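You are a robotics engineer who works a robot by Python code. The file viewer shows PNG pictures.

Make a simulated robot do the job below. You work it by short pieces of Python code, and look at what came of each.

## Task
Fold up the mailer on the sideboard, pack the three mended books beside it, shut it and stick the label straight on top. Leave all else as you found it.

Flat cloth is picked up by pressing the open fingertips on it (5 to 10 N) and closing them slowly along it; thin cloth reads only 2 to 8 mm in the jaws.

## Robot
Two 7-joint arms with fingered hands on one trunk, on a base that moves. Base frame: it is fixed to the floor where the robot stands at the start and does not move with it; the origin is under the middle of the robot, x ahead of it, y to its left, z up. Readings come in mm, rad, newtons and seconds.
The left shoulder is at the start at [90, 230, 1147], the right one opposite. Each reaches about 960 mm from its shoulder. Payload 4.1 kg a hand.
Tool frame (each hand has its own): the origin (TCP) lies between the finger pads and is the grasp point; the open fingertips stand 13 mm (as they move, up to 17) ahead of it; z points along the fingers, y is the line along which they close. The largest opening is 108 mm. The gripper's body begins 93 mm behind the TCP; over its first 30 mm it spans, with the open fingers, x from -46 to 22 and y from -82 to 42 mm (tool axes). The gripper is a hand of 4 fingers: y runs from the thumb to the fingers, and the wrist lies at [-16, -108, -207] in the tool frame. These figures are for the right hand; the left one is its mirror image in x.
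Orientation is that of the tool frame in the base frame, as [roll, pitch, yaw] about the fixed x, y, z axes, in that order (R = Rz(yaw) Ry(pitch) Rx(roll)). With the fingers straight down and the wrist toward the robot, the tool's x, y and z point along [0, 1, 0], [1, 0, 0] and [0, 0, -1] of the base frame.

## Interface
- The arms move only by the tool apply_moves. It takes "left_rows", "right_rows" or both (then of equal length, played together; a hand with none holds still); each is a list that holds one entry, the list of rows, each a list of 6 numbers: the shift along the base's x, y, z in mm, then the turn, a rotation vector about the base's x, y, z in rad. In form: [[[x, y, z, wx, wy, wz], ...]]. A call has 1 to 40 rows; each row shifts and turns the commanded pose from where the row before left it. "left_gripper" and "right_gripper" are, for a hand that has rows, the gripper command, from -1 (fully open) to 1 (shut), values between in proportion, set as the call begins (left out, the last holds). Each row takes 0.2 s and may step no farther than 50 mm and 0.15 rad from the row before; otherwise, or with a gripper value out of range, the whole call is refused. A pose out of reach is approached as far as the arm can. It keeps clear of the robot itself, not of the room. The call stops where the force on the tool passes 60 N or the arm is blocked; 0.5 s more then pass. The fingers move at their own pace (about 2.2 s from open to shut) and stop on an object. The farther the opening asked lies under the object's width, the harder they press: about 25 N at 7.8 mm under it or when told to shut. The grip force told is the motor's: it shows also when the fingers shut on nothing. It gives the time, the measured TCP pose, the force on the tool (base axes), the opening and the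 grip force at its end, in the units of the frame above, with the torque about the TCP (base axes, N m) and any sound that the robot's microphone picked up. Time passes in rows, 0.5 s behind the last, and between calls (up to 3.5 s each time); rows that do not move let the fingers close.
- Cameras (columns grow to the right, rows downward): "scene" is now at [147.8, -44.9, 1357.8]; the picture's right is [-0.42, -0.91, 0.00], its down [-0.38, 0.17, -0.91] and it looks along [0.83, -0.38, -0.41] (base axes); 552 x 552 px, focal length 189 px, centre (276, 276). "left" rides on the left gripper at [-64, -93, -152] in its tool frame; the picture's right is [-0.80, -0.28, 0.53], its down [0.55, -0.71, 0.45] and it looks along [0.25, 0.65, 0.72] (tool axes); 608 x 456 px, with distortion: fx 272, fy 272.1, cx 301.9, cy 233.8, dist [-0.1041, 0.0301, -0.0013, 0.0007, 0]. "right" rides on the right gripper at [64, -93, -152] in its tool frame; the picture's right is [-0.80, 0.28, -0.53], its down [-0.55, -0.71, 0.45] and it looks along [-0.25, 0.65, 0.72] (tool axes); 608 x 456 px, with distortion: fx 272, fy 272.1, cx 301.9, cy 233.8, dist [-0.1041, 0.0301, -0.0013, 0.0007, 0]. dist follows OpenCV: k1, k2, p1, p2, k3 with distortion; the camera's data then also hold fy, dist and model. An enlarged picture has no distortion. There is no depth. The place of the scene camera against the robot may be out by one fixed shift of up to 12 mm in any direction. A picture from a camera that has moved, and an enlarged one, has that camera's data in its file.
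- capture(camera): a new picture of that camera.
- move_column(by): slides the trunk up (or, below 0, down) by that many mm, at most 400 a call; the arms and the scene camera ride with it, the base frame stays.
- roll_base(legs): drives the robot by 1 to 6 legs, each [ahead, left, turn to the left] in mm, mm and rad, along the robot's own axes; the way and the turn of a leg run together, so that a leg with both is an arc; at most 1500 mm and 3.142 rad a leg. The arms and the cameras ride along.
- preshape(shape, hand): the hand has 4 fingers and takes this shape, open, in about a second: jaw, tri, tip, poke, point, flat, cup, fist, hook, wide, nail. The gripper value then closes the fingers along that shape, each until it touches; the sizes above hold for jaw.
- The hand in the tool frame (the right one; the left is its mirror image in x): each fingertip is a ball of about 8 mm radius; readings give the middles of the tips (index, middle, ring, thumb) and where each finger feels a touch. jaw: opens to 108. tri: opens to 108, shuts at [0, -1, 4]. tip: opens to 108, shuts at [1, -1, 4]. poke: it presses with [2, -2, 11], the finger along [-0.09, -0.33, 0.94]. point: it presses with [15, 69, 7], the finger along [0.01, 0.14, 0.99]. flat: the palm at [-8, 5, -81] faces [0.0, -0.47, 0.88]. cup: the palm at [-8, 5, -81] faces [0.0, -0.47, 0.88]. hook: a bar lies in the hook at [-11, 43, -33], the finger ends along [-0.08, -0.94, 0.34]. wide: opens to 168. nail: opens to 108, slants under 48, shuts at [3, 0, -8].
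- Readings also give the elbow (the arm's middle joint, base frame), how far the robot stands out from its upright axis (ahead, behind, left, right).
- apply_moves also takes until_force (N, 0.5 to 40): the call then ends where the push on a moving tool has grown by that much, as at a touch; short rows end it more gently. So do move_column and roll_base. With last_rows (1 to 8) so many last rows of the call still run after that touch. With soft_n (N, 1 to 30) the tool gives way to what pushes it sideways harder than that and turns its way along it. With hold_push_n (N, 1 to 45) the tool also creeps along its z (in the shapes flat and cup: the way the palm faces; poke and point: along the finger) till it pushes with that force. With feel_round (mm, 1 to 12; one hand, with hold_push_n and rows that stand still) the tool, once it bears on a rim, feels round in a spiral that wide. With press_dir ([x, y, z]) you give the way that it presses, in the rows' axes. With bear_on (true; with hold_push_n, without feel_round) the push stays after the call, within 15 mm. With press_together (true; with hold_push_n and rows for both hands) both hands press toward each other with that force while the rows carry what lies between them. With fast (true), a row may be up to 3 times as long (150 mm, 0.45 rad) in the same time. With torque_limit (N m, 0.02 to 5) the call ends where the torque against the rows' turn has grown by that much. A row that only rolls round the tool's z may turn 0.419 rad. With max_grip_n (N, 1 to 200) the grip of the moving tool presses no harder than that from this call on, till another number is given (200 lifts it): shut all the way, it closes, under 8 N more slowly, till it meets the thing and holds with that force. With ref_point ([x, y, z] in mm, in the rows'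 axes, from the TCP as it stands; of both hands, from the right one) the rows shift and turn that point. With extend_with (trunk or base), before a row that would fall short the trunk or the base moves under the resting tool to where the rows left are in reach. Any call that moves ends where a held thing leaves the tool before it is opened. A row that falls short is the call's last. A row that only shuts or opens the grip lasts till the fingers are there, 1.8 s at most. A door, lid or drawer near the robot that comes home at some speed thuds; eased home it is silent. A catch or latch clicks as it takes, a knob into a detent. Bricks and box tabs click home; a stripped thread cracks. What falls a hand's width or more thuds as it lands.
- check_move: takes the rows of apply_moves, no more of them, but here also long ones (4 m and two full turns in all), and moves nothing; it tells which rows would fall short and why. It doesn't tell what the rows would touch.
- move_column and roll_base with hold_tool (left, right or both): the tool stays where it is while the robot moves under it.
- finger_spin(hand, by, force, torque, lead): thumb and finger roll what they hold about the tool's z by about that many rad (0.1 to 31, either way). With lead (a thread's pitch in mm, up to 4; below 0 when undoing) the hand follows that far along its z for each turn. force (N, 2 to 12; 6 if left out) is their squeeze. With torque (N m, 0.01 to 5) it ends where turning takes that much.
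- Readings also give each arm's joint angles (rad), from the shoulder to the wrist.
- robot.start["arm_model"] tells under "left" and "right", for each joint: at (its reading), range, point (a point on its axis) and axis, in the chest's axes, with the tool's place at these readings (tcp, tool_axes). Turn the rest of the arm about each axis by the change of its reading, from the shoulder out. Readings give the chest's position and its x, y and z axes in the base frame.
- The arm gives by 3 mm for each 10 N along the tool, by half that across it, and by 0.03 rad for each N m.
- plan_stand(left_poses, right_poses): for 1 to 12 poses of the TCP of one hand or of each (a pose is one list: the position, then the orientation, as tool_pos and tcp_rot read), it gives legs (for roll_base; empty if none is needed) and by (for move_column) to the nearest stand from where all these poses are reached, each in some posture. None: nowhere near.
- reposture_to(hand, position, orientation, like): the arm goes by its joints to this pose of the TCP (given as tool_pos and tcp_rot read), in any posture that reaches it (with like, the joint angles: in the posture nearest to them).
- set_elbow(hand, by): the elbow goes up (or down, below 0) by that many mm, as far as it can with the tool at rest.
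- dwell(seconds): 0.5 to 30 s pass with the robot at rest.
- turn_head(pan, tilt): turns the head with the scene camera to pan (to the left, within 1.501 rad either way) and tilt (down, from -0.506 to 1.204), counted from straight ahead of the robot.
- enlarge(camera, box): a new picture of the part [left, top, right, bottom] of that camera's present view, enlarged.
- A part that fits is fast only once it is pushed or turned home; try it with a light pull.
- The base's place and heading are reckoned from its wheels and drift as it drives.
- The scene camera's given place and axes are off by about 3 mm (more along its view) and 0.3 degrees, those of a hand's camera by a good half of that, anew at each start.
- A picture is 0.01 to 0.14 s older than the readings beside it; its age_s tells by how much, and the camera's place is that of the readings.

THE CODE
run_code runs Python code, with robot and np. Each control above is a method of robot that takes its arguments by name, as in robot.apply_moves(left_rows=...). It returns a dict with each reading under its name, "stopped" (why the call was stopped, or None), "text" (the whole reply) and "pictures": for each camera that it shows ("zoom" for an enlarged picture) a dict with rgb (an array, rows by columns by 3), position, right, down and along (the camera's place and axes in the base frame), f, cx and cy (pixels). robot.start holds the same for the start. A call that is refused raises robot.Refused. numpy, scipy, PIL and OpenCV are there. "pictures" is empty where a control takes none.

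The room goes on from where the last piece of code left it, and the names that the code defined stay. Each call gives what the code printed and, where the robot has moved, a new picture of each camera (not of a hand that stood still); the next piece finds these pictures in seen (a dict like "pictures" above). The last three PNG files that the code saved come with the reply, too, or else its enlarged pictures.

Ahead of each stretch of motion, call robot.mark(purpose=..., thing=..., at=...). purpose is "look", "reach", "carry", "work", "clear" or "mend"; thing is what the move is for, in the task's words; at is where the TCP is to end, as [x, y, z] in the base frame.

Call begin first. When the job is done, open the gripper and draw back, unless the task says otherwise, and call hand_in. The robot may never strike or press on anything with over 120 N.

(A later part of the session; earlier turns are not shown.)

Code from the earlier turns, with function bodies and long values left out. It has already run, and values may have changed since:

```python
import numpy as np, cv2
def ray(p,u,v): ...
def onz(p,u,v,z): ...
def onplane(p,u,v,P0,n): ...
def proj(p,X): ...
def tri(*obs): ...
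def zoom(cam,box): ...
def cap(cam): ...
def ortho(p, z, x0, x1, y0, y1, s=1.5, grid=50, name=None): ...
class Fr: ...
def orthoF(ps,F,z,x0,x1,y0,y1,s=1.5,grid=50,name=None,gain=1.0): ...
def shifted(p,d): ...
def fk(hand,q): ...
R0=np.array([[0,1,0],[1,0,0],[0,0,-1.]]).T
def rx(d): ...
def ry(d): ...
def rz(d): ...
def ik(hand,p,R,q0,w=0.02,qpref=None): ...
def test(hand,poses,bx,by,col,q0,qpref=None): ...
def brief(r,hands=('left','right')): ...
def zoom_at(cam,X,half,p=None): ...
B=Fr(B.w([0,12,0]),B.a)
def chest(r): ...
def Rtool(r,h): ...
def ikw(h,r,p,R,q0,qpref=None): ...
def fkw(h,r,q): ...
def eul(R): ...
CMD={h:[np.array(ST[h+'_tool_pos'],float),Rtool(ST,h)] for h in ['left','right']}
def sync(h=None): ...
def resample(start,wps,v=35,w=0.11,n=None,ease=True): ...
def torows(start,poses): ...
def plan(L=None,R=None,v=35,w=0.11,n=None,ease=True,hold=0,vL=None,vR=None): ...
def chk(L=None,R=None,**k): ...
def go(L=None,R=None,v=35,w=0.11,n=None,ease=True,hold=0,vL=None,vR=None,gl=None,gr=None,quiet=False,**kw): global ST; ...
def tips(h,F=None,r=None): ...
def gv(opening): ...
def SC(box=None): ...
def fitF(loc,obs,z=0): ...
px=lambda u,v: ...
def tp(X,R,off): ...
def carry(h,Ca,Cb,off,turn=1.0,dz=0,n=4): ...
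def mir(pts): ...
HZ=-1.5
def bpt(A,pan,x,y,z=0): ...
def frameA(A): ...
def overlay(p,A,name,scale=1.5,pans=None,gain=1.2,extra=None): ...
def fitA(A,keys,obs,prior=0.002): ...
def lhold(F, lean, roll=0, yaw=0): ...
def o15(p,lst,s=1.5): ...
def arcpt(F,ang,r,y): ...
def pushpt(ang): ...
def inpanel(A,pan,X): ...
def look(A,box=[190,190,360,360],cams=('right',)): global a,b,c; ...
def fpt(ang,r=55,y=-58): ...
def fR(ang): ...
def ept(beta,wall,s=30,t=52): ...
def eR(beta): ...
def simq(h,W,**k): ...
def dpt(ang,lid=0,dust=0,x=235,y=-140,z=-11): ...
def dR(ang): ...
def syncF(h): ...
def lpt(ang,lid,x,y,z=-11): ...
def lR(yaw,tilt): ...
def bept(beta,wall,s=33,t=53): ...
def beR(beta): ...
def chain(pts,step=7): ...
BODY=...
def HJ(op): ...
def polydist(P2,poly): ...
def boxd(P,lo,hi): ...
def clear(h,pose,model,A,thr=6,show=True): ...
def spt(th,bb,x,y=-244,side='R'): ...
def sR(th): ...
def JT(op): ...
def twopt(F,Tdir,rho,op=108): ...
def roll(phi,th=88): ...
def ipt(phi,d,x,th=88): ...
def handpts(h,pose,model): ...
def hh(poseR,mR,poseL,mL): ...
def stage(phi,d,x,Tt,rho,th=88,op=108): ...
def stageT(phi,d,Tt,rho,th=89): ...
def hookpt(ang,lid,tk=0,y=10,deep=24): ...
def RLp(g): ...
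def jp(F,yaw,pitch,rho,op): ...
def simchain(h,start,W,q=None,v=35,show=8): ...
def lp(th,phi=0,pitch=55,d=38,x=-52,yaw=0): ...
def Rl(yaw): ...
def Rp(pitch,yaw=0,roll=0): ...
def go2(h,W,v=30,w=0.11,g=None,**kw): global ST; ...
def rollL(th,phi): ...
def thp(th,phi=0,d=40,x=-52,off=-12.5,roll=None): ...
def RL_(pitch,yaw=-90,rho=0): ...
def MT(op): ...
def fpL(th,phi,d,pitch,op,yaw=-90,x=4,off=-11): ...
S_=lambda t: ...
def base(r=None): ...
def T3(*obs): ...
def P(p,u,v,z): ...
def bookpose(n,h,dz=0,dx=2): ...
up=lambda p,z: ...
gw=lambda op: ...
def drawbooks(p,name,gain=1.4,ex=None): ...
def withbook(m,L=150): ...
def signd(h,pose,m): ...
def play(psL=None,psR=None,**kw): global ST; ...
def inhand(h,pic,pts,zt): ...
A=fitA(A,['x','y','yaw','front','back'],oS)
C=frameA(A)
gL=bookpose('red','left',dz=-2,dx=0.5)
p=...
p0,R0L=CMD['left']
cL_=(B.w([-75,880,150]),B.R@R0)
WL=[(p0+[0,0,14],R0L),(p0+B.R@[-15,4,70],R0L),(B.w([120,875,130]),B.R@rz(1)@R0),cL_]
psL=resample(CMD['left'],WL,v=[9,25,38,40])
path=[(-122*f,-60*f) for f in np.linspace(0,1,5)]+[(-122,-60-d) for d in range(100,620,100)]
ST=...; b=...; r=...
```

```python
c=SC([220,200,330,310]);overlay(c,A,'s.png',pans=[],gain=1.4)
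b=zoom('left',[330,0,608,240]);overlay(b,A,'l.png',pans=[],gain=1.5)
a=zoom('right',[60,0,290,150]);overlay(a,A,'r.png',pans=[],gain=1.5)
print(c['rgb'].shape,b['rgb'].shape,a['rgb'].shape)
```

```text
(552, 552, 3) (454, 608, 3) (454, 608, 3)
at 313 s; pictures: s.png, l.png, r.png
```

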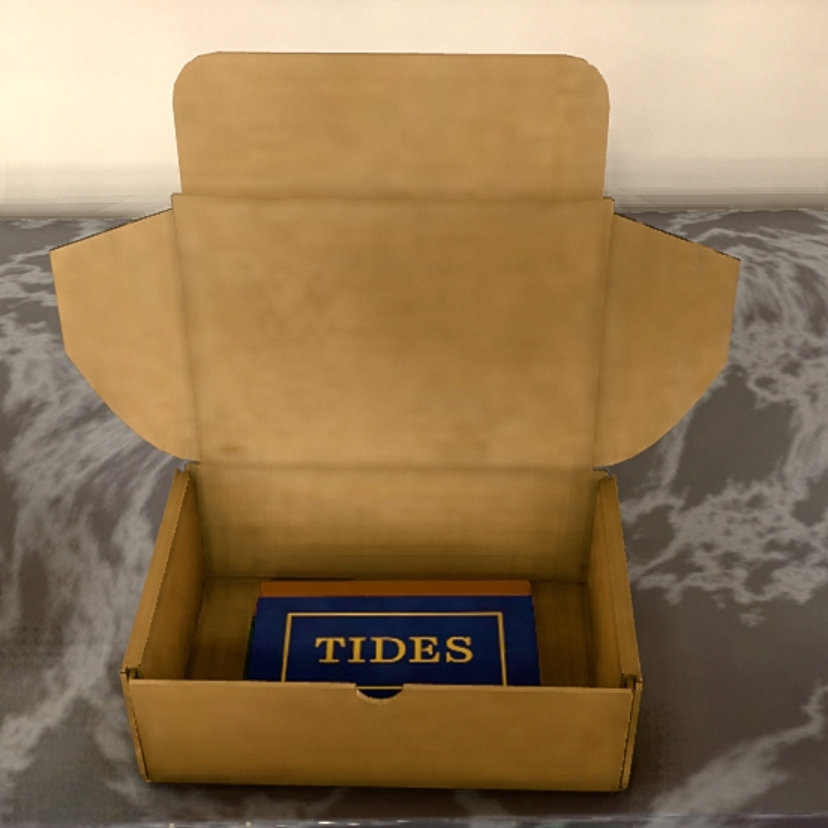

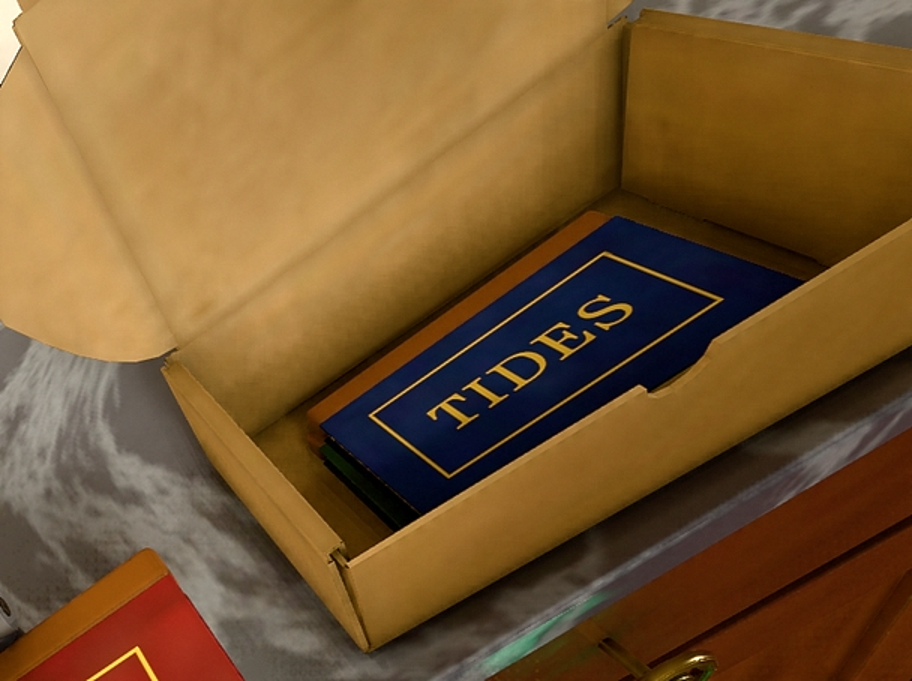

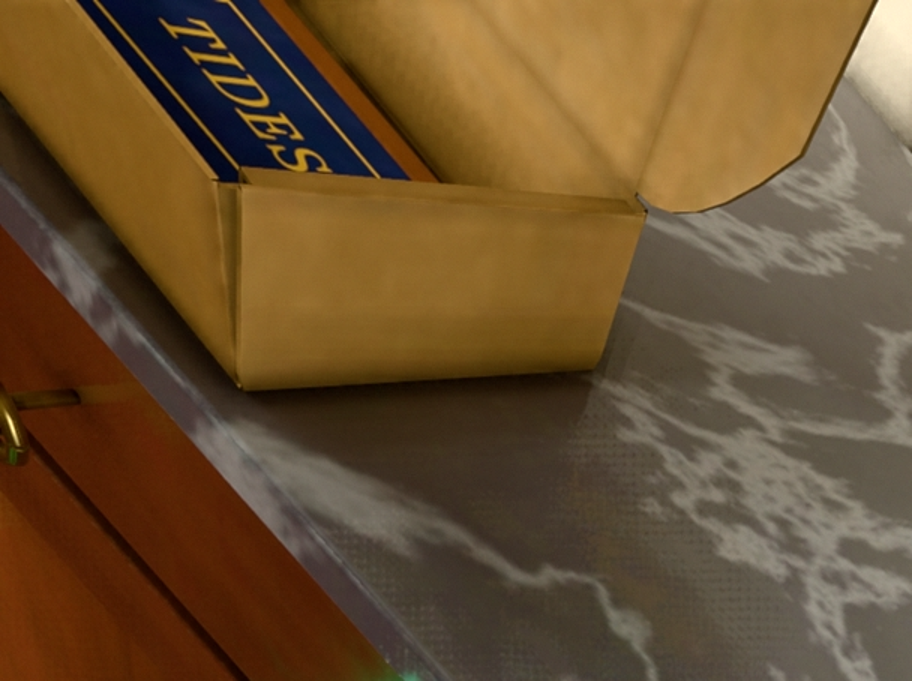

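```python
obs=o15(c,[(130,681,'front',(-150,113)),(631,687,'front',(-150,-113)),(148,782,'front',(-77,113,-3)),(621,790,'front',(-77,-113,-3)),(172,195,'lid',(298,105)),(613,199,'lid',(298,-105)),(49,251,'dustL',(269,168)),(740,260,'dustR',(269,-168)),(66,351,'dustL',(214,168)),(728,360,'dustR',(214,-168)),(215,52,'tuck',(365,80)),(573,55,'tuck',(365,-80)),(199,465,'lid',(151,105)),(592,470,'lid',(151,-105))])
obs+=o15(b,[(346,565,'front',(-150,113)),(370,650,'front',(-77,113,-3)),(13,17,'lid',(298,105)),(175,350,'lid',(151,105))])
obs+=o15(a,[(241,390,'outR',(-77,-117,-3)),(598,369,'outR',(77,-117,-3)),(803,158,'dustR',(214,-168)),(241,187,'outR',(-77,-190,-3)),(646,212,'outR',(77,-190,-3))])
A=fitA(A,['x','y','yaw','front','back','lid','tuck','dustL','dustR'],obs)
C=frameA(A)
overlay(c,A,'s.png',gain=1.4);overlay(b,A,'l.png',gain=1.5)
for pic,pts in ((c,[(261,582),(530,581)]),(b,[(307,413),(590,211)])):
    print([C.l(onz(pic,u/1.5,v/1.5,1014+26)).round(1) for u,v in pts])
bb=cap('left');overlay(bb,A,'r.png',pans=[])
print(inhand('left',bb,[(527,286),(650,466),(356,612)],-1.5).round(1))
```

```text
{'x': -47.6, 'y': -28.8, 'yaw': -1.2, 'front': 85.1, 'back': 84.8, 'lid': -1.2, 'tuck': 0.6, 'dustL': 0.9, 'dustR': -0.4} res [2.1 0.7 1.3 2.7 1.5 1.1 2.  1.2 1.8 2.7 0.4 1.9 1.8 0.4 1.5 3.4 3.6 1.9 1.5 0.8 1.  1.7 2.7]
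[array([38.2, 70.5, 26. ]), array([ 43.7, -73.5,  26. ])]
[array([41.5, 70. , 26. ]), array([ 46.7, -71.5,  26. ])]
[[-61.4  52.4  -1.5]
 [-63.  -50.5  -1.5]
 [ 73.8 -49.6  -1.5]]
at 313 s; pictures: s.png, l.png, r.png
```

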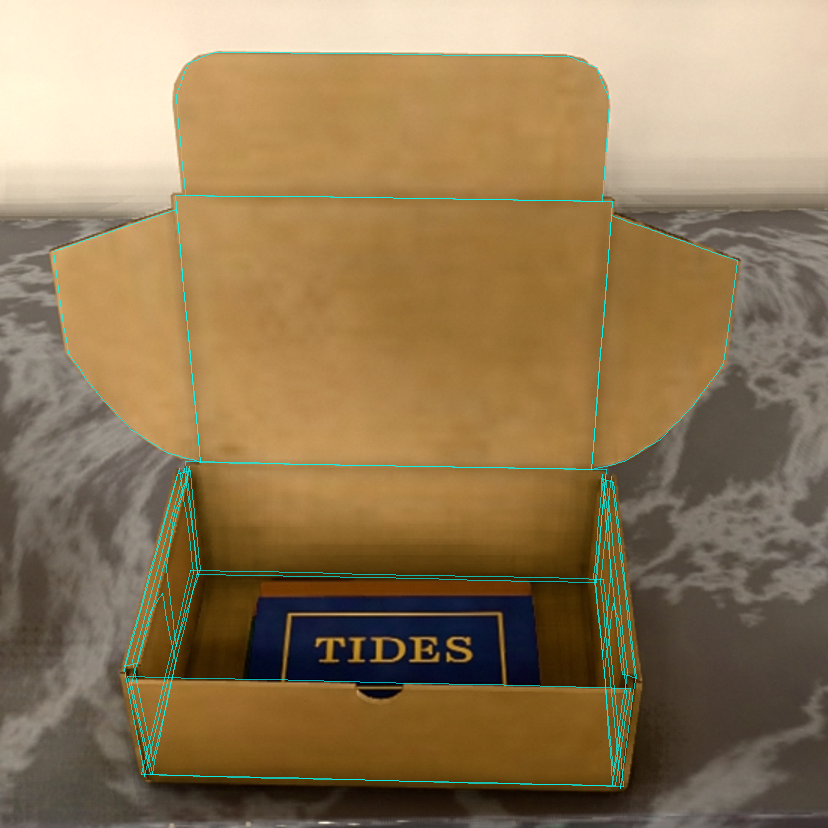

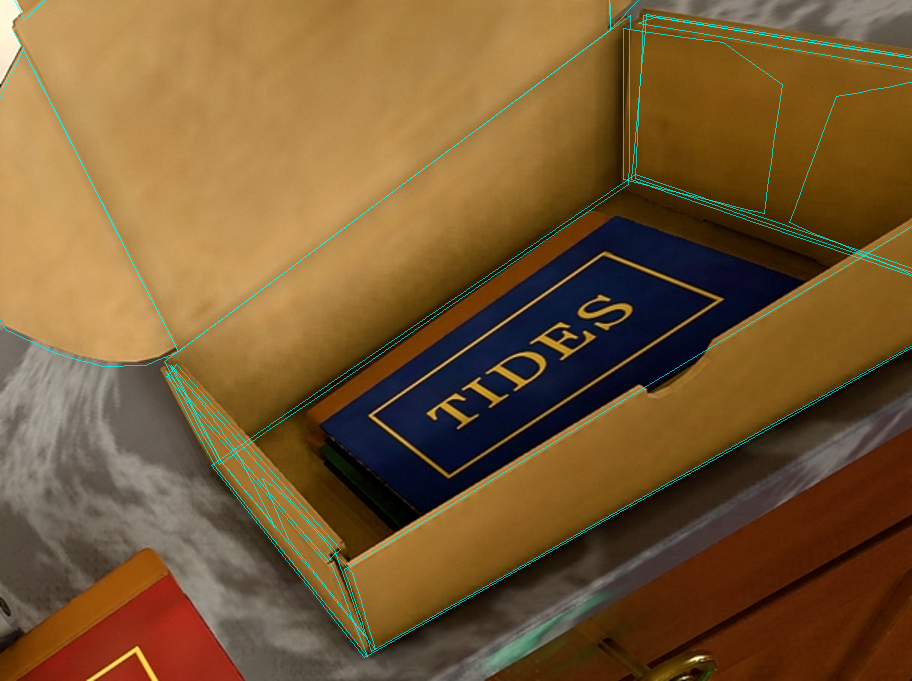

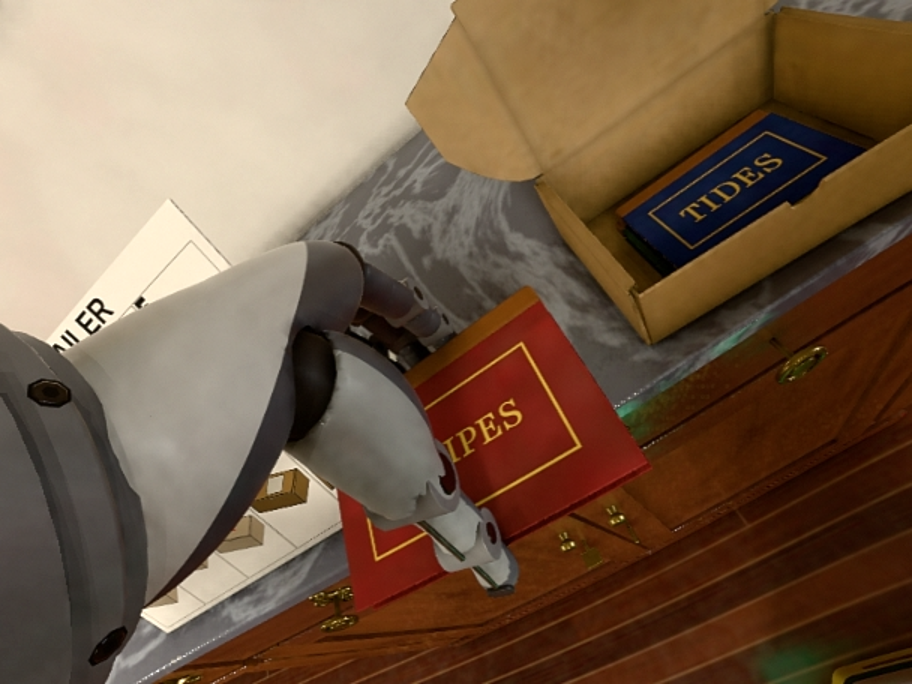

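```python
print(C.l(CMD['left'][0]), ST['left_fingertips'])
W=[(C.w([-70,130,145]),Rl(0.5)),(C.w([-14,12,130]),Rl(0.7)),(C.w([-3,-7,102]),Rl(0.7))]
m=withbook(HJ(101))
for p in resample(CMD['left'],W,30): clear('left',p,m,A,thr=12)
for z in (70,50,36): clear('left',(C.w([-3,-7,z]),Rl(0.7)),m,A,thr=12)
chk(L=W)
```

```text
[-149.2  223.8  148.3] [[-9.1, 54.2, 4.9], [10.7, 53.9, 3.9], [27.7, 55.4, -0.7], [7.1, -59.5, 2.8]]
[-140.  213.  148.] []
[-121.  191.  147.] []
[-102.  168.  146.] []
[-84. 146. 146.] []
[-67. 123. 144.] []
[-54.  97. 141.] []
[-42.  71. 138.] []
[-30.  45. 134.] []
[-17.  19. 131.] []
[ -7.   1. 113.] []
[ -3.  -7. 102.] []
[-3. -7. 70.] [('thumb', 'front', 10)]
[-3. -7. 50.] [('thumb', 'front', 7)]
[-3. -7. 36.] [('thumb', 'front', 3)]
10 rows; every row is in reach
left fingertips at the last pose, as now bent (base frame): [[730.0, -271.0, 1110.0], [725.0, -253.0, 1111.0], [720.0, -235.0, 1115.0], [618.0, -290.0, 1112.0]]
at 313 s; pictures: scene
```

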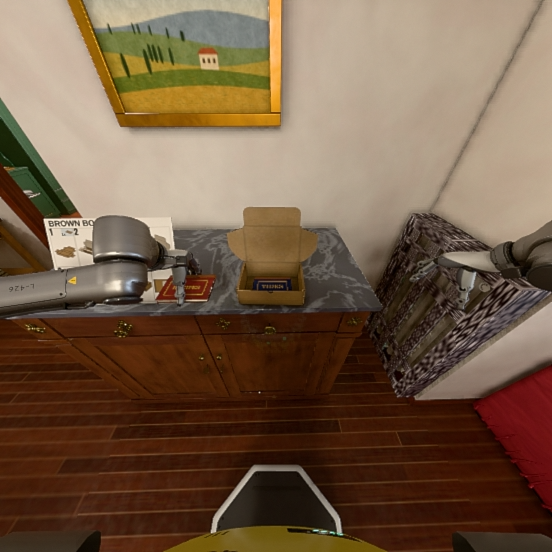

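```python
robot.mark(purpose='carry',thing='third mended book (RECIPES)',at=C.w([-2,-7,37]).tolist())
W=[(C.w([-70,130,145]),Rl(0.5)),(C.w([-14,12,130]),Rl(0.7)),(C.w([-2,-7,102]),Rl(0.7)),(C.w([-2,-7,62]),Rl(0.7))]
r=go(L=W,v=[34,34,26,18])
print(C.l(ST['left_tool_pos']))
c=SC([220,200,330,310]);overlay(c,A,'s.png',pans=[],gain=1.4)
b=cap('left');overlay(b,A,'l.png',pans=['front','base','back'],gain=1.5)
```

```text
t 316.5 stopped: None
left pos [-49.  -33.2  61.5] F [ 0.7 -0.3 -1.5] open 100.8 grip 13.4 wide q [1.227, 0.583, -1.206, 1.815, 0.695, -1.499, 1.431] elb [-293.  295.  232.]
  > left_touch: [[-8.5, 48.3, 2.5], [9.5, 48.9, 3.1], [26.0, 48.1, -0.7], [6.5, -52.4, -0.2]]
  > left joints allow a turn about the tool's z of: [2.618, -2.269]
   err left [ 0.7  2.6 -0.5] 0.4
[-1.3 -4.4 61.5]
at 316 s; pictures: scene, left, s.png, l.png
```

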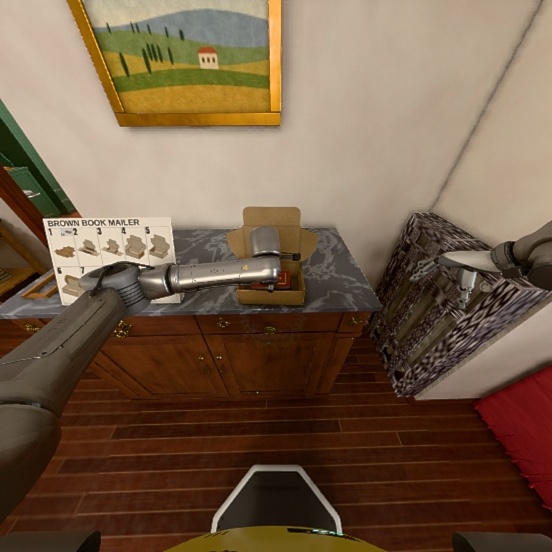

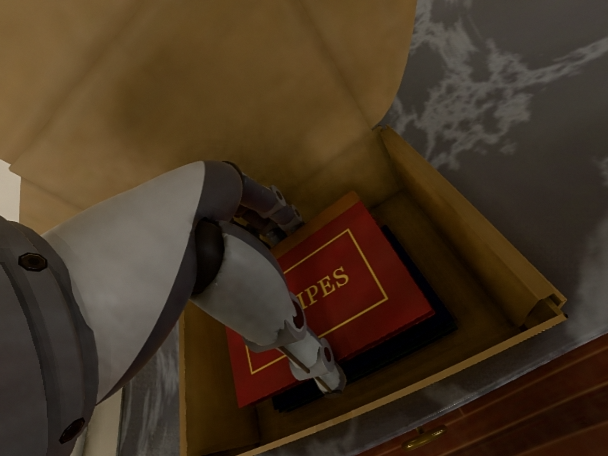

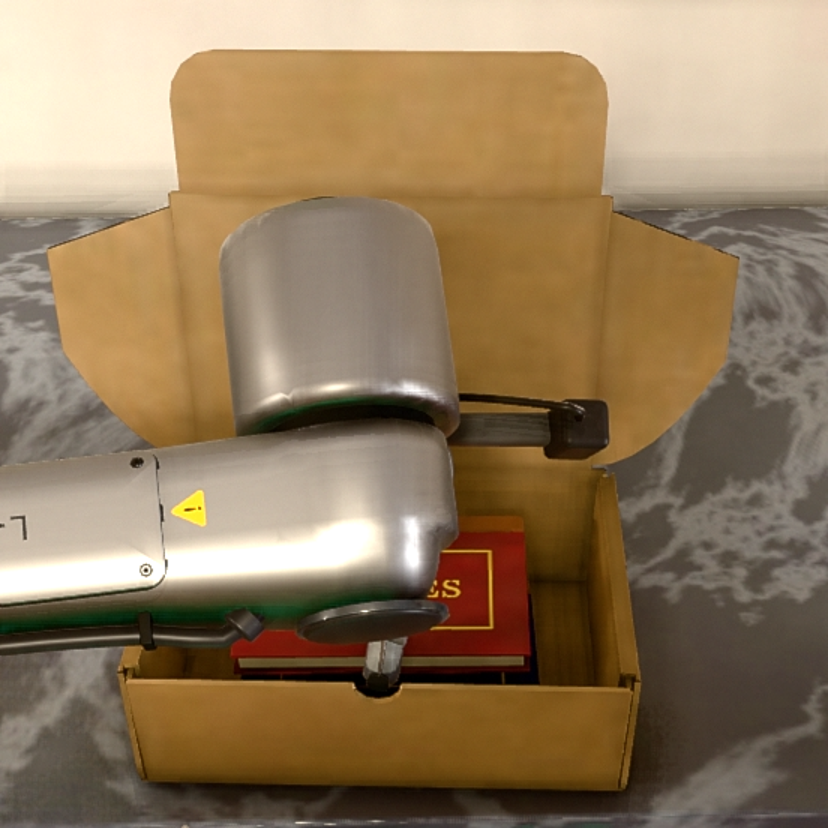

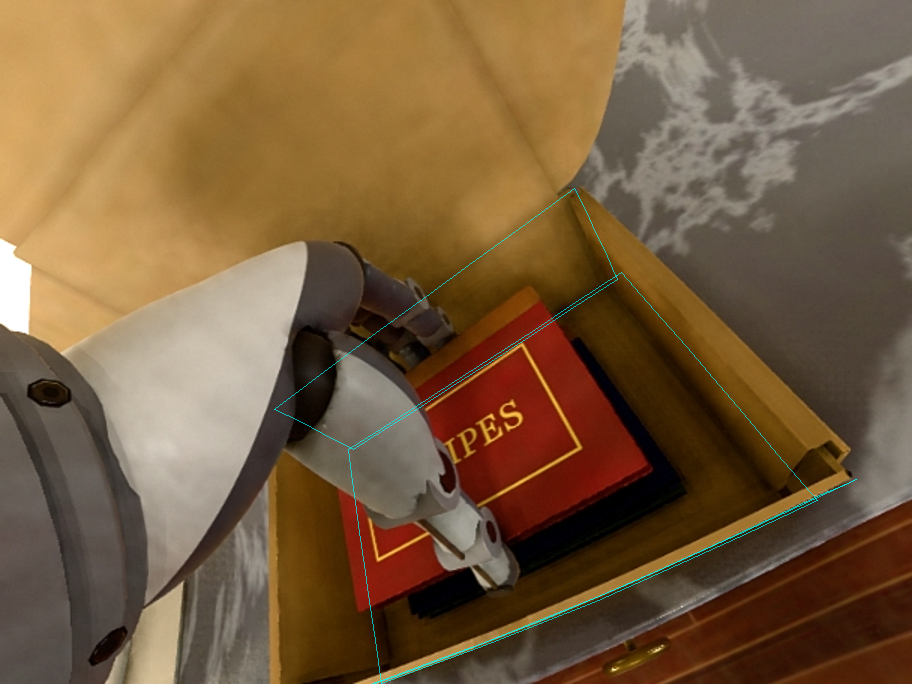

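```python
W=[(C.w([-3,-8.5,46]),Rl(0.7)),(C.w([-3,-8.5,30]),Rl(0.7))]
r=go(L=W,v=[6,3],ease=False,until_force=3.5)
print(C.l(ST['left_tool_pos']))
b=cap('left');overlay(b,A,'l.png',pans=[],gain=1.7)
```

```text
t 318.7 stopped: stopped in row 8 (left hand): the force on the tool changed by as much as was asked; the commanded pose now lies on the row's line, as far along as the tool got
left pos [-49.9 -38.3  36.5] F [-0.6 -0.5 -0.1] open 100.4 grip 14.6 wide q [1.204, 0.569, -1.237, 1.796, 0.663, -1.471, 1.447] elb [-296.  294.  218.]
  > left_touch: [[-9.2, 48.0, 3.5], [9.9, 47.2, 4.3], [26.7, 48.2, 0.0], [5.5, -52.2, -0.2]]
  > left joints allow a turn about the tool's z of: [2.618, -2.269]
  > stopped in row 8 (left hand): the force on the tool changed by as much as was asked; the commanded pose now lies on the row's line, as far along as the tool got
   err left [ 0.9 -1.   6.5] 0.3
[-2.1 -9.5 36.5]
at 319 s; pictures: scene, left, l.png
```

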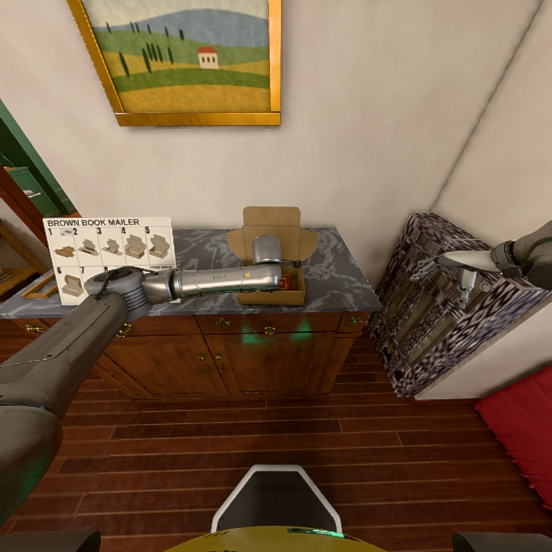

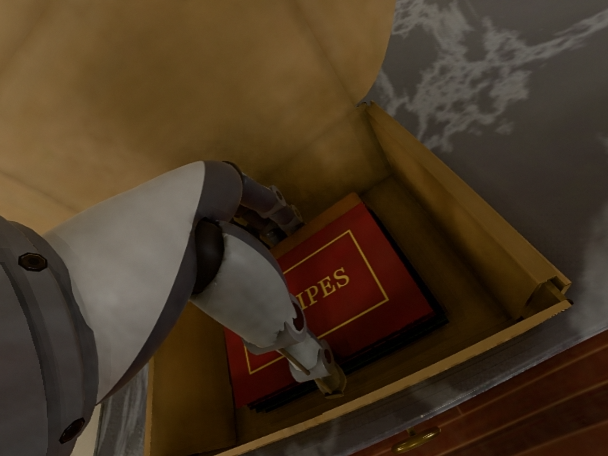

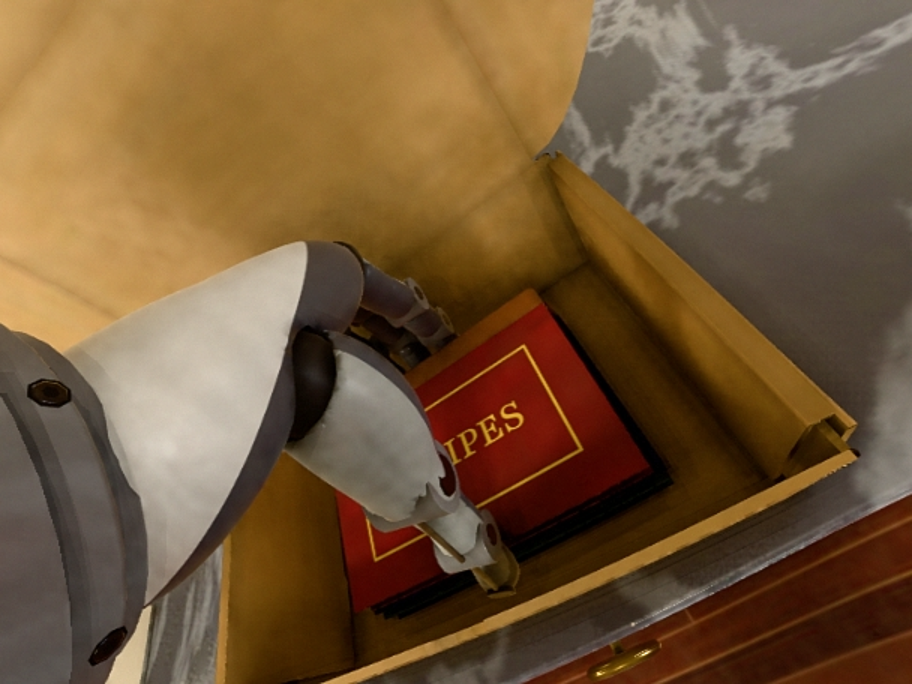

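```python
print([j['range'] for j in robot.start['arm_model']['left']['joints']] if 'joints' in robot.start['arm_model']['left'] else robot.start['arm_model']['left'].keys())
print(BODY.keys(), HZ)
def tuckpose(A,gam,p,d=44,y=0):
    X=bpt({**A,'tuck':gam},'tuck',298+d,y,-1.5);R=Rp(p)
    return tp(X,R,[0,0,4])
for p0 in (15,25,35):
    f=tuckpose(A,0.6,p0);print(p0,C.l(f[0]).round())
    W=[(C.w([-1,-9,125]),Rl(0.7)),(C.w([5,-3,215]),Rp(p0*.5)),(C.w([30,0,295]),Rp(p0)),(f[0]-45*f[1][:,2],f[1]),f]
    W2=[tuckpose(A,g,p) for g,p in ((20,40),(45,58),(70,75),(100,88))]
    simchain('left',CMD['left'],W+W2,show=8)
    chk(L=W+W2)
```

```text
dict_keys(['at', 'range', 'point', 'axis', 'slides', 'tcp', 'tool_axes'])
dict_keys(['palm', 'side', 'cam', 'camb']) -1.5
15 [104.  -0. 266.]
[1.23, 0.57, -1.22, 1.79, 0.69, -1.48, 1.43] 0.0 elb [-251.  314.  225.] wr [-110.    5.  260.]
[1.35, 0.62, -1.13, 1.84, 0.81, -1.58, 1.4] 0.0 elb [-242.  318.  281.] wr [-116.    8.  357.]
[1.47, 0.66, -1.07, 1.86, 0.8, -1.6, 1.36] 0.0 elb [-241.  320.  330.] wr [-129.   15.  436.]
[1.56, 0.61, -1.07, 1.59, 0.8, -1.47, 1.22] 0.0 elb [-234.  293.  360.] wr [-72.  16. 480.]
[1.45, 0.62, -1.14, 1.67, 0.54, -1.39, 1.33] 0.0 elb [-237.  308.  317.] wr [-86.  16. 410.]
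[1.34, 0.65, -1.21, 1.8, 0.09, -1.37, 1.51] 0.0 elb [-246.  329.  276.] wr [-135.   16.  343.]
[1.23, 0.64, -1.31, 1.8, -0.39, -1.37, 1.69] 0.0 elb [-257.  338.  233.] wr [-166.   16.  259.]
[1.16, 0.6, -1.42, 1.65, -0.83, -1.42, 1.92] 0.0 elb [-265.  334.  199.] wr [-169.   16.  166.]
[1.13, 0.56, -1.48, 1.52, -1.02, -1.47, 2.06] 0.0 elb [-267.  323.  184.] wr [-158.   16.  115.]
24 rows; every row is in reach
left fingertips at the last pose, as now bent (base frame): [[735.0, -262.0, 1283.0], [728.0, -244.0, 1284.0], [720.0, -229.0, 1284.0], [724.0, -249.0, 1171.0]]
25 [103.  -0. 266.]
[1.23, 0.57, -1.22, 1.79, 0.69, -1.48, 1.43] 0.0 elb [-251.  314.  226.] wr [-110.    5.  260.]
[1.32, 0.6, -1.15, 1.82, 0.81, -1.56, 1.4] 0.0 elb [-243.  314.  264.] wr [-110.    6.  328.]
[1.38, 0.64, -1.12, 1.9, 0.74, -1.59, 1.42] 0.0 elb [-243.  325.  293.] wr [-136.   11.  377.]
[1.44, 0.68, -1.11, 1.93, 0.64, -1.58, 1.42] 0.0 elb [-244.  329.  319.] wr [-152.   15.  416.]
[1.49, 0.67, -1.11, 1.82, 0.58, -1.5, 1.38] 0.0 elb [-241.  322.  338.] wr [-131.   16.  442.]
[1.46, 0.63, -1.15, 1.67, 0.53, -1.38, 1.34] 0.0 elb [-237.  308.  322.] wr [-86.  16. 413.]
[1.39, 0.64, -1.19, 1.76, 0.25, -1.37, 1.46] 0.0 elb [-242.  323.  294.] wr [-118.   16.  368.]
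[1.31, 0.65, -1.25, 1.81, -0.06, -1.37, 1.58] 0.0 elb [-250.  334.  264.] wr [-148.   16.  317.]
[1.24, 0.64, -1.32, 1.8, -0.38, -1.38, 1.7] 0.0 elb [-257.  339.  237.] wr [-166.   16.  260.]
[1.19, 0.62, -1.39, 1.72, -0.68, -1.4, 1.85] 0.0 elb [-262.  337.  213.] wr [-171.   16.  199.]
[1.15, 0.58, -1.47, 1.57, -0.95, -1.46, 2.02] 0.0 elb [-265.  327.  192.] wr [-162.   16.  131.]
[1.14, 0.57, -1.49, 1.52, -1.01, -1.48, 2.06] 0.0 elb [-266.  323.  186.] wr [-158.   16.  115.]
22 rows; every row is in reach
left fingertips at the last pose, as now bent (base frame): [[735.0, -262.0, 1283.0], [728.0, -244.0, 1284.0], [720.0, -229.0, 1284.0], [724.0, -249.0, 1171.0]]
35 [102.  -0. 265.]
[1.23, 0.57, -1.22, 1.79, 0.69, -1.48, 1.43] 0.0 elb [-251.  314.  225.] wr [-110.    5.  260.]
[1.32, 0.6, -1.15, 1.82, 0.8, -1.56, 1.4] 0.0 elb [-243.  315.  263.] wr [-110.    6.  327.]
[1.36, 0.65, -1.14, 1.92, 0.67, -1.58, 1.45] 0.0 elb [-245.  327.  285.] wr [-144.   10.  365.]
[1.39, 0.68, -1.15, 1.98, 0.51, -1.58, 1.47] 0.0 elb [-246.  335.  303.] wr [-168.   14.  389.]
[1.43, 0.7, -1.17, 1.97, 0.33, -1.54, 1.49] 0.0 elb [-247.  338.  317.] wr [-176.   16.  403.]
[1.43, 0.66, -1.19, 1.77, 0.32, -1.38, 1.45] 0.0 elb [-242.  323.  313.] wr [-119.   16.  392.]
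[1.35, 0.66, -1.24, 1.8, 0.09, -1.36, 1.54] 0.0 elb [-246.  331.  282.] wr [-136.   16.  341.]
[1.28, 0.65, -1.3, 1.81, -0.23, -1.37, 1.66] 0.0 elb [-253.  338.  253.] wr [-159.   16.  287.]
[1.22, 0.64, -1.38, 1.76, -0.54, -1.39, 1.79] 0.0 elb [-259.  339.  227.] wr [-170.   16.  228.]
[1.18, 0.61, -1.45, 1.65, -0.82, -1.43, 1.94] 0.0 elb [-263.  333.  206.] wr [-169.   16.  165.]
[1.15, 0.57, -1.5, 1.52, -1.0, -1.49, 2.07] 0.0 elb [-264.  323.  190.] wr [-158.   16.  115.]
[1.15, 0.57, -1.5, 1.52, -1.0, -1.49, 2.07] 0.0 elb [-264.  323.  190.] wr [-158.   16.  115.]
21 rows; every row is in reach
left fingertips at the last pose, as now bent (base frame): [[735.0, -262.0, 1283.0], [729.0, -244.0, 1284.0], [720.0, -229.0, 1284.0], [724.0, -249.0, 1171.0]]
at 319 s; pictures: scene
```

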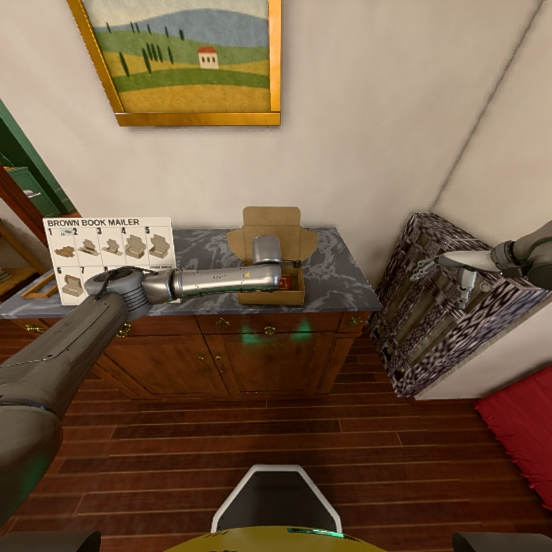

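```python
robot.mark(purpose='clear',thing='third mended book (RECIPES)',at=C.w([-1,-9,125]).tolist())
p0=CMD['left'][0].copy();R_=CMD['left'][1]
dx=C.R@np.array([1.5,0,0])
ps=[(p0+dx*0.5,R_),(p0+dx,R_),(p0+dx,R_)]+resample((p0+dx,R_),[(p0+dx+[0,0,20],R_),(p0+dx+[0,0,92],R_)],v=[12,28])
r=play(psL=ps,left_gripper=gw(112))
c=SC([220,200,330,310]);overlay(c,A,'s.png',gain=1.4,pans=['lid','tuck','front'])
b=cap('left');overlay(b,A,'l.png',pans=['lid','tuck','front'],gain=1.5)
```

```text
t 321.9 stopped: None
left pos [-46.  -36.6 129.3] F [-1.   0.4  0.3] open 104.7 grip 0.0 wide q [1.326, 0.604, -1.138, 1.826, 0.812, -1.569, 1.4] elb [-285.  290.  271.]
  > left joints allow a turn about the tool's z of: [2.618, -2.094]
at 323 s; pictures: scene, left, s.png, l.png
```

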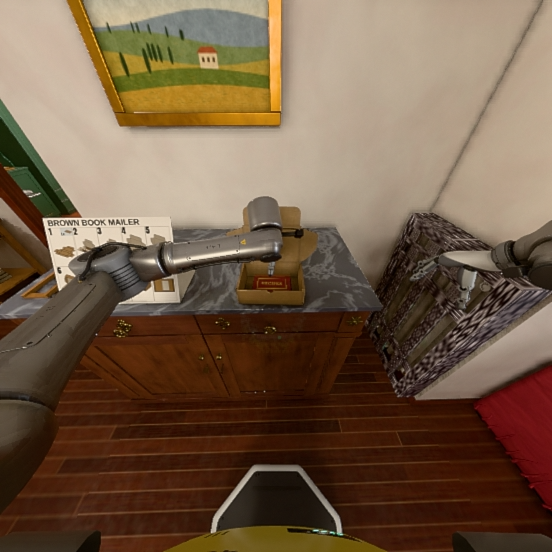

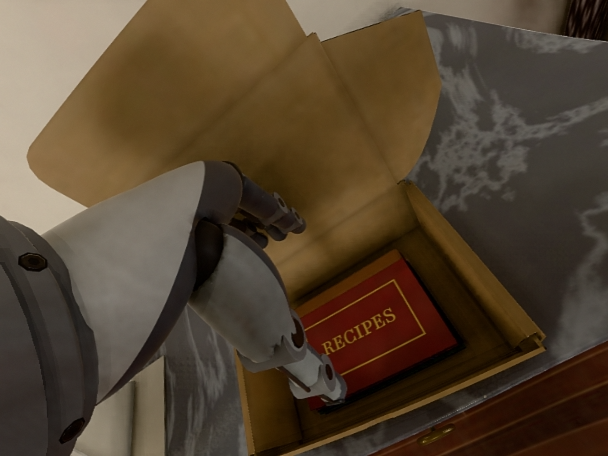

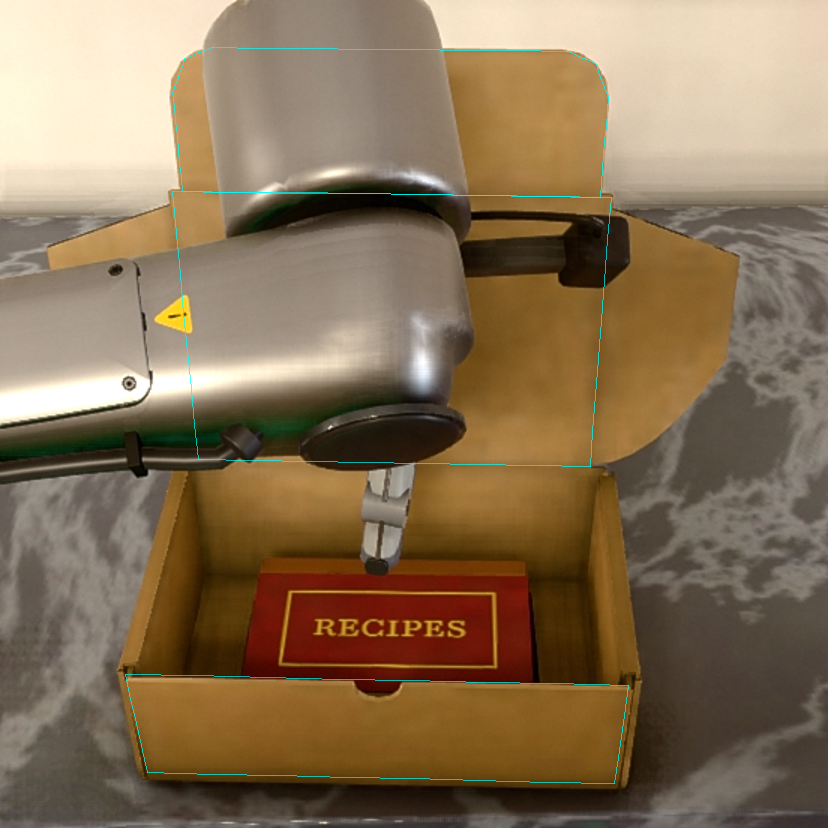

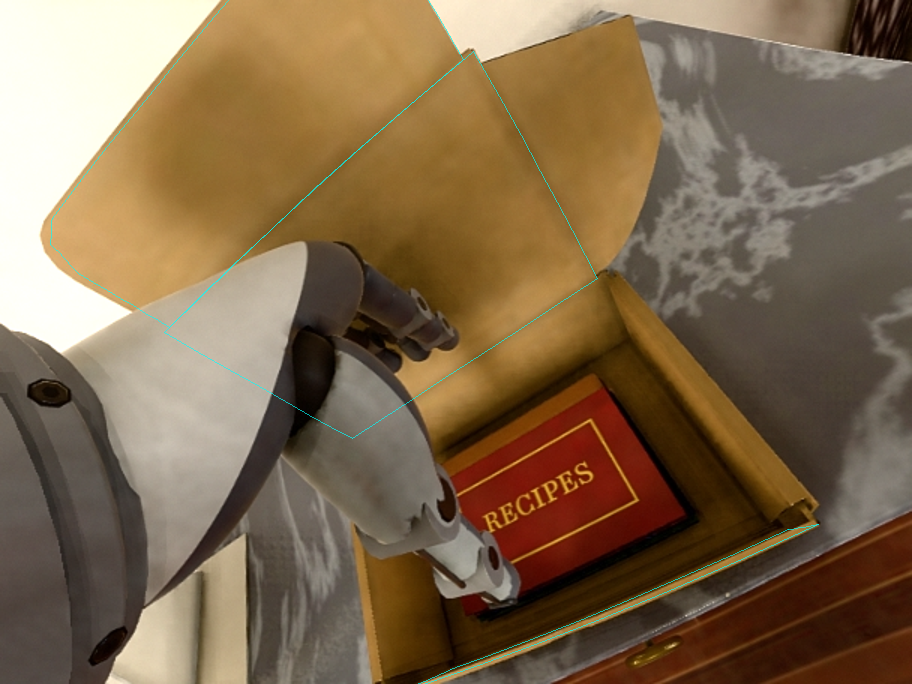

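```python
f=tuckpose(A,0.6,24,d=44,y=-6)
W=[(C.w([5,-7,215]),Rp(13)),(C.w([32,-6,285]),Rp(24)),(C.w([66,-6,303]),Rp(24)),(f[0]-22*f[1][:,2],f[1]),f]
ps=resample(CMD['left'],W,[40,40,30,22,14])
for i,p in enumerate(ps): clear('left',p,HJ(max(56,108-10*i)),A,thr=16)
for g,p in ((8,30),(20,40),(45,57),(70,72),(101,84)):
    clear('left',tuckpose(A,g,p,44,-6),HJ(3),{**A,'tuck':g},thr=10)
```

```text
[  1.  -9. 147.] []
[  3.  -8. 184.] []
[  7.  -7. 221.] []
[ 21.  -6. 256.] []
[ 36.  -6. 287.] []
[ 61.  -6. 300.] []
[ 80.  -6. 295.] [('index', 'tuck', 14), ('middle', 'tuck', 14)]
[ 95.  -6. 284.] [('index', 'tuck', 15), ('middle', 'tuck', 15), ('ring', 'tuck', 16)]
[100.  -6. 272.] []
[103.  -6. 266.] []
[ 97.  -6. 266.] [('index', 'tuck', -1), ('middle', 'tuck', -1), ('ring', 'tuck', -3), ('thumb', 'tuck', -2)]
[ 87.  -6. 264.] [('index', 'tuck', -1), ('middle', 'tuck', -1), ('ring', 'tuck', -3), ('thumb', 'tuck', -2)]
[ 69.  -6. 255.] [('index', 'tuck', 0), ('middle', 'tuck', 0), ('ring', 'tuck', -2), ('thumb', 'tuck', -1)]
[ 57.  -6. 239.] [('index', 'tuck', 0), ('middle', 'tuck', 0), ('ring', 'tuck', -1), ('thumb', 'tuck', -1)]
[ 52.  -6. 215.] [('index', 'tuck', 0), ('middle', 'tuck', 0), ('ring', 'tuck', 1), ('thumb', 'tuck', -1)]
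at 323 s; pictures: none, as the robot has not moved
```

```python
robot.mark(purpose='reach',thing='tuck flap of the mailer',at=f[0].tolist())
ST=robot.preshape(shape='jaw',hand='left')
r=go(L=W,v=[40,40,30,22,14],gl=gv(56))
print(C.l(ST['left_tool_pos']),tips('left',C).round())
c=SC([220,180,330,290]);overlay(c,A,'s.png',gain=1.4,pans=['lid','tuck','front'])
b=cap('left');overlay(b,A,'l.png',pans=['lid','tuck','front'],gain=1.3)
```

```text
t 326.0 stopped: None
left pos [ 54.  -37.5 267.4] F [0.  0.7 0.4] open 55.8 grip 0.0 jaw q [1.463, 0.618, -1.147, 1.662, 0.543, -1.375, 1.344] elb [-277.  281.  323.]
  > left joints allow a turn about the tool's z of: [2.269, -1.92]
   err left [-1.1 -0.5  1.7] 0.3
[101.8  -6.5 267.4] [[136. -14. 278.]
 [137.   4. 278.]
 [135.  20. 282.]
 [ 69.  -4. 250.]]
at 326 s; pictures: scene, left, s.png, l.png
```

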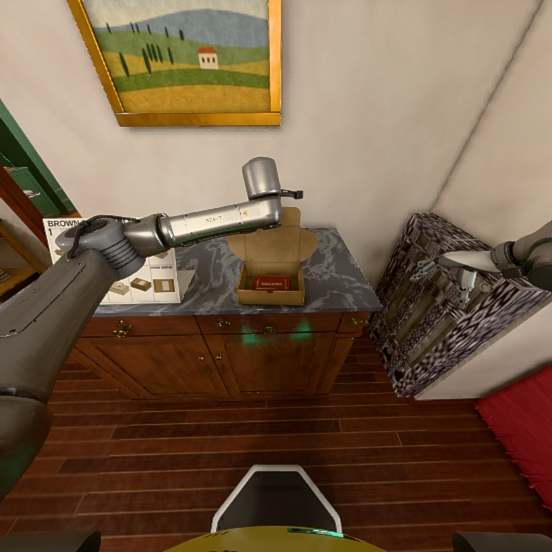

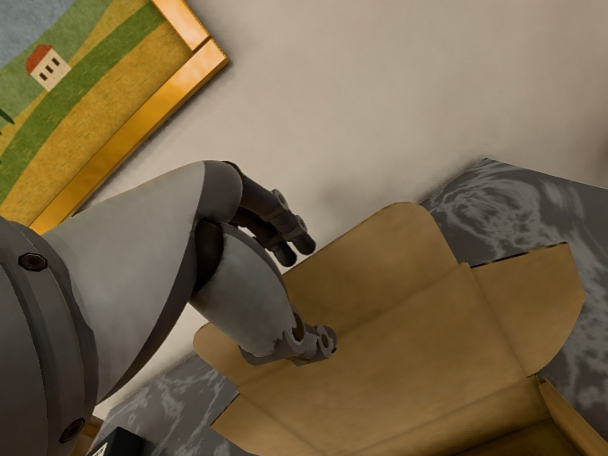

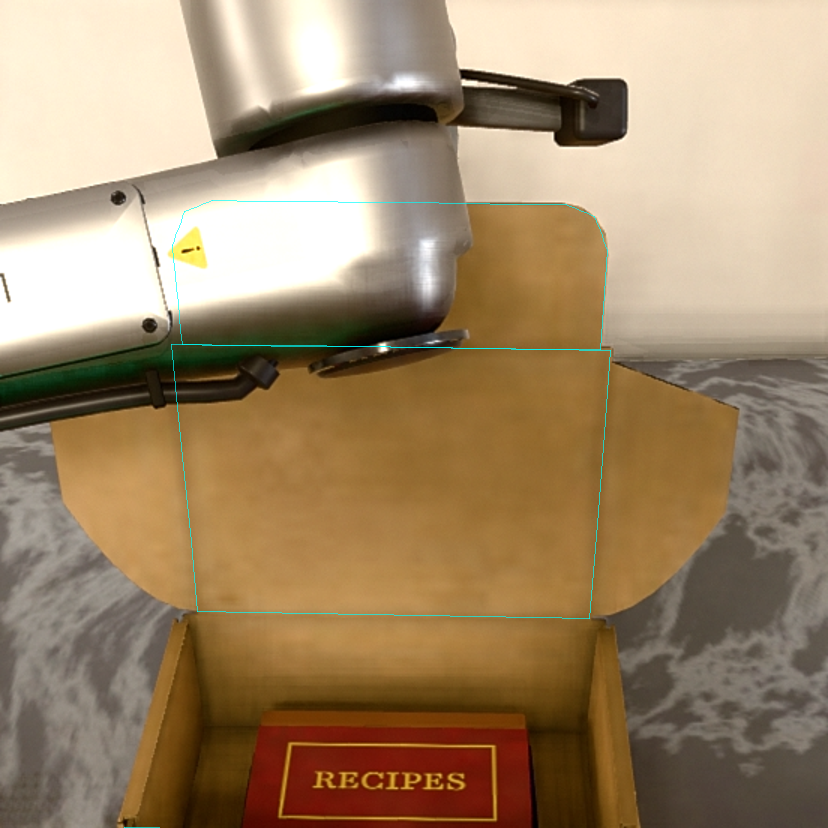

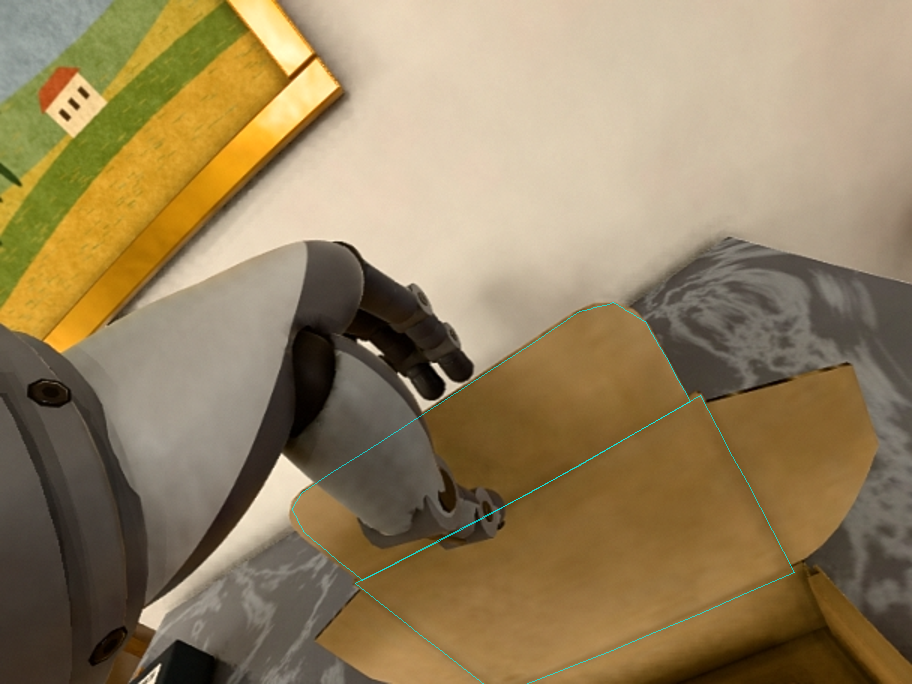

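```python
robot.mark(purpose='work',thing='tuck flap of the mailer',at=tuckpose(A,101,84,44,-6)[0].tolist())
f1=tuckpose(A,4,24,44,-6)
r=go(L=[f1],n=6,hold=3,gl=1,max_grip_n=18)
print(C.l(ST['left_tool_pos']),tips('left',C).round())
c=SC([220,190,330,300]);overlay(c,A,'s.png',gain=1.4,pans=['lid','tuck','front'])
b=cap('left');overlay(b,A,'l.png',pans=['lid','tuck','front'],gain=1.3)
```

```text
t 330.3 stopped: None
left pos [ 51.8 -37.1 265.6] F [-1.   0.9  0.4] open 0.6 grip 17.7 jaw q [1.461, 0.621, -1.143, 1.67, 0.546, -1.381, 1.342] elb [-275.  283.  323.]
  > left_touch: [[-9.1, -1.7, 2.2], [9.2, -3.0, 0.1], [28.5, -1.0, -0.8], [0.2, -7.1, 4.3]]
  > left joints allow a turn about the tool's z of: [2.269, -1.92]
   err left [-0.7 -0.2 -0.3] 0.5
[ 99.6  -6.3 265.6] [[104. -16. 264.]
 [104.   3. 264.]
 [103.  21. 265.]
 [ 90.  -6. 258.]]
at 330 s; pictures: scene, left, s.png, l.png
```

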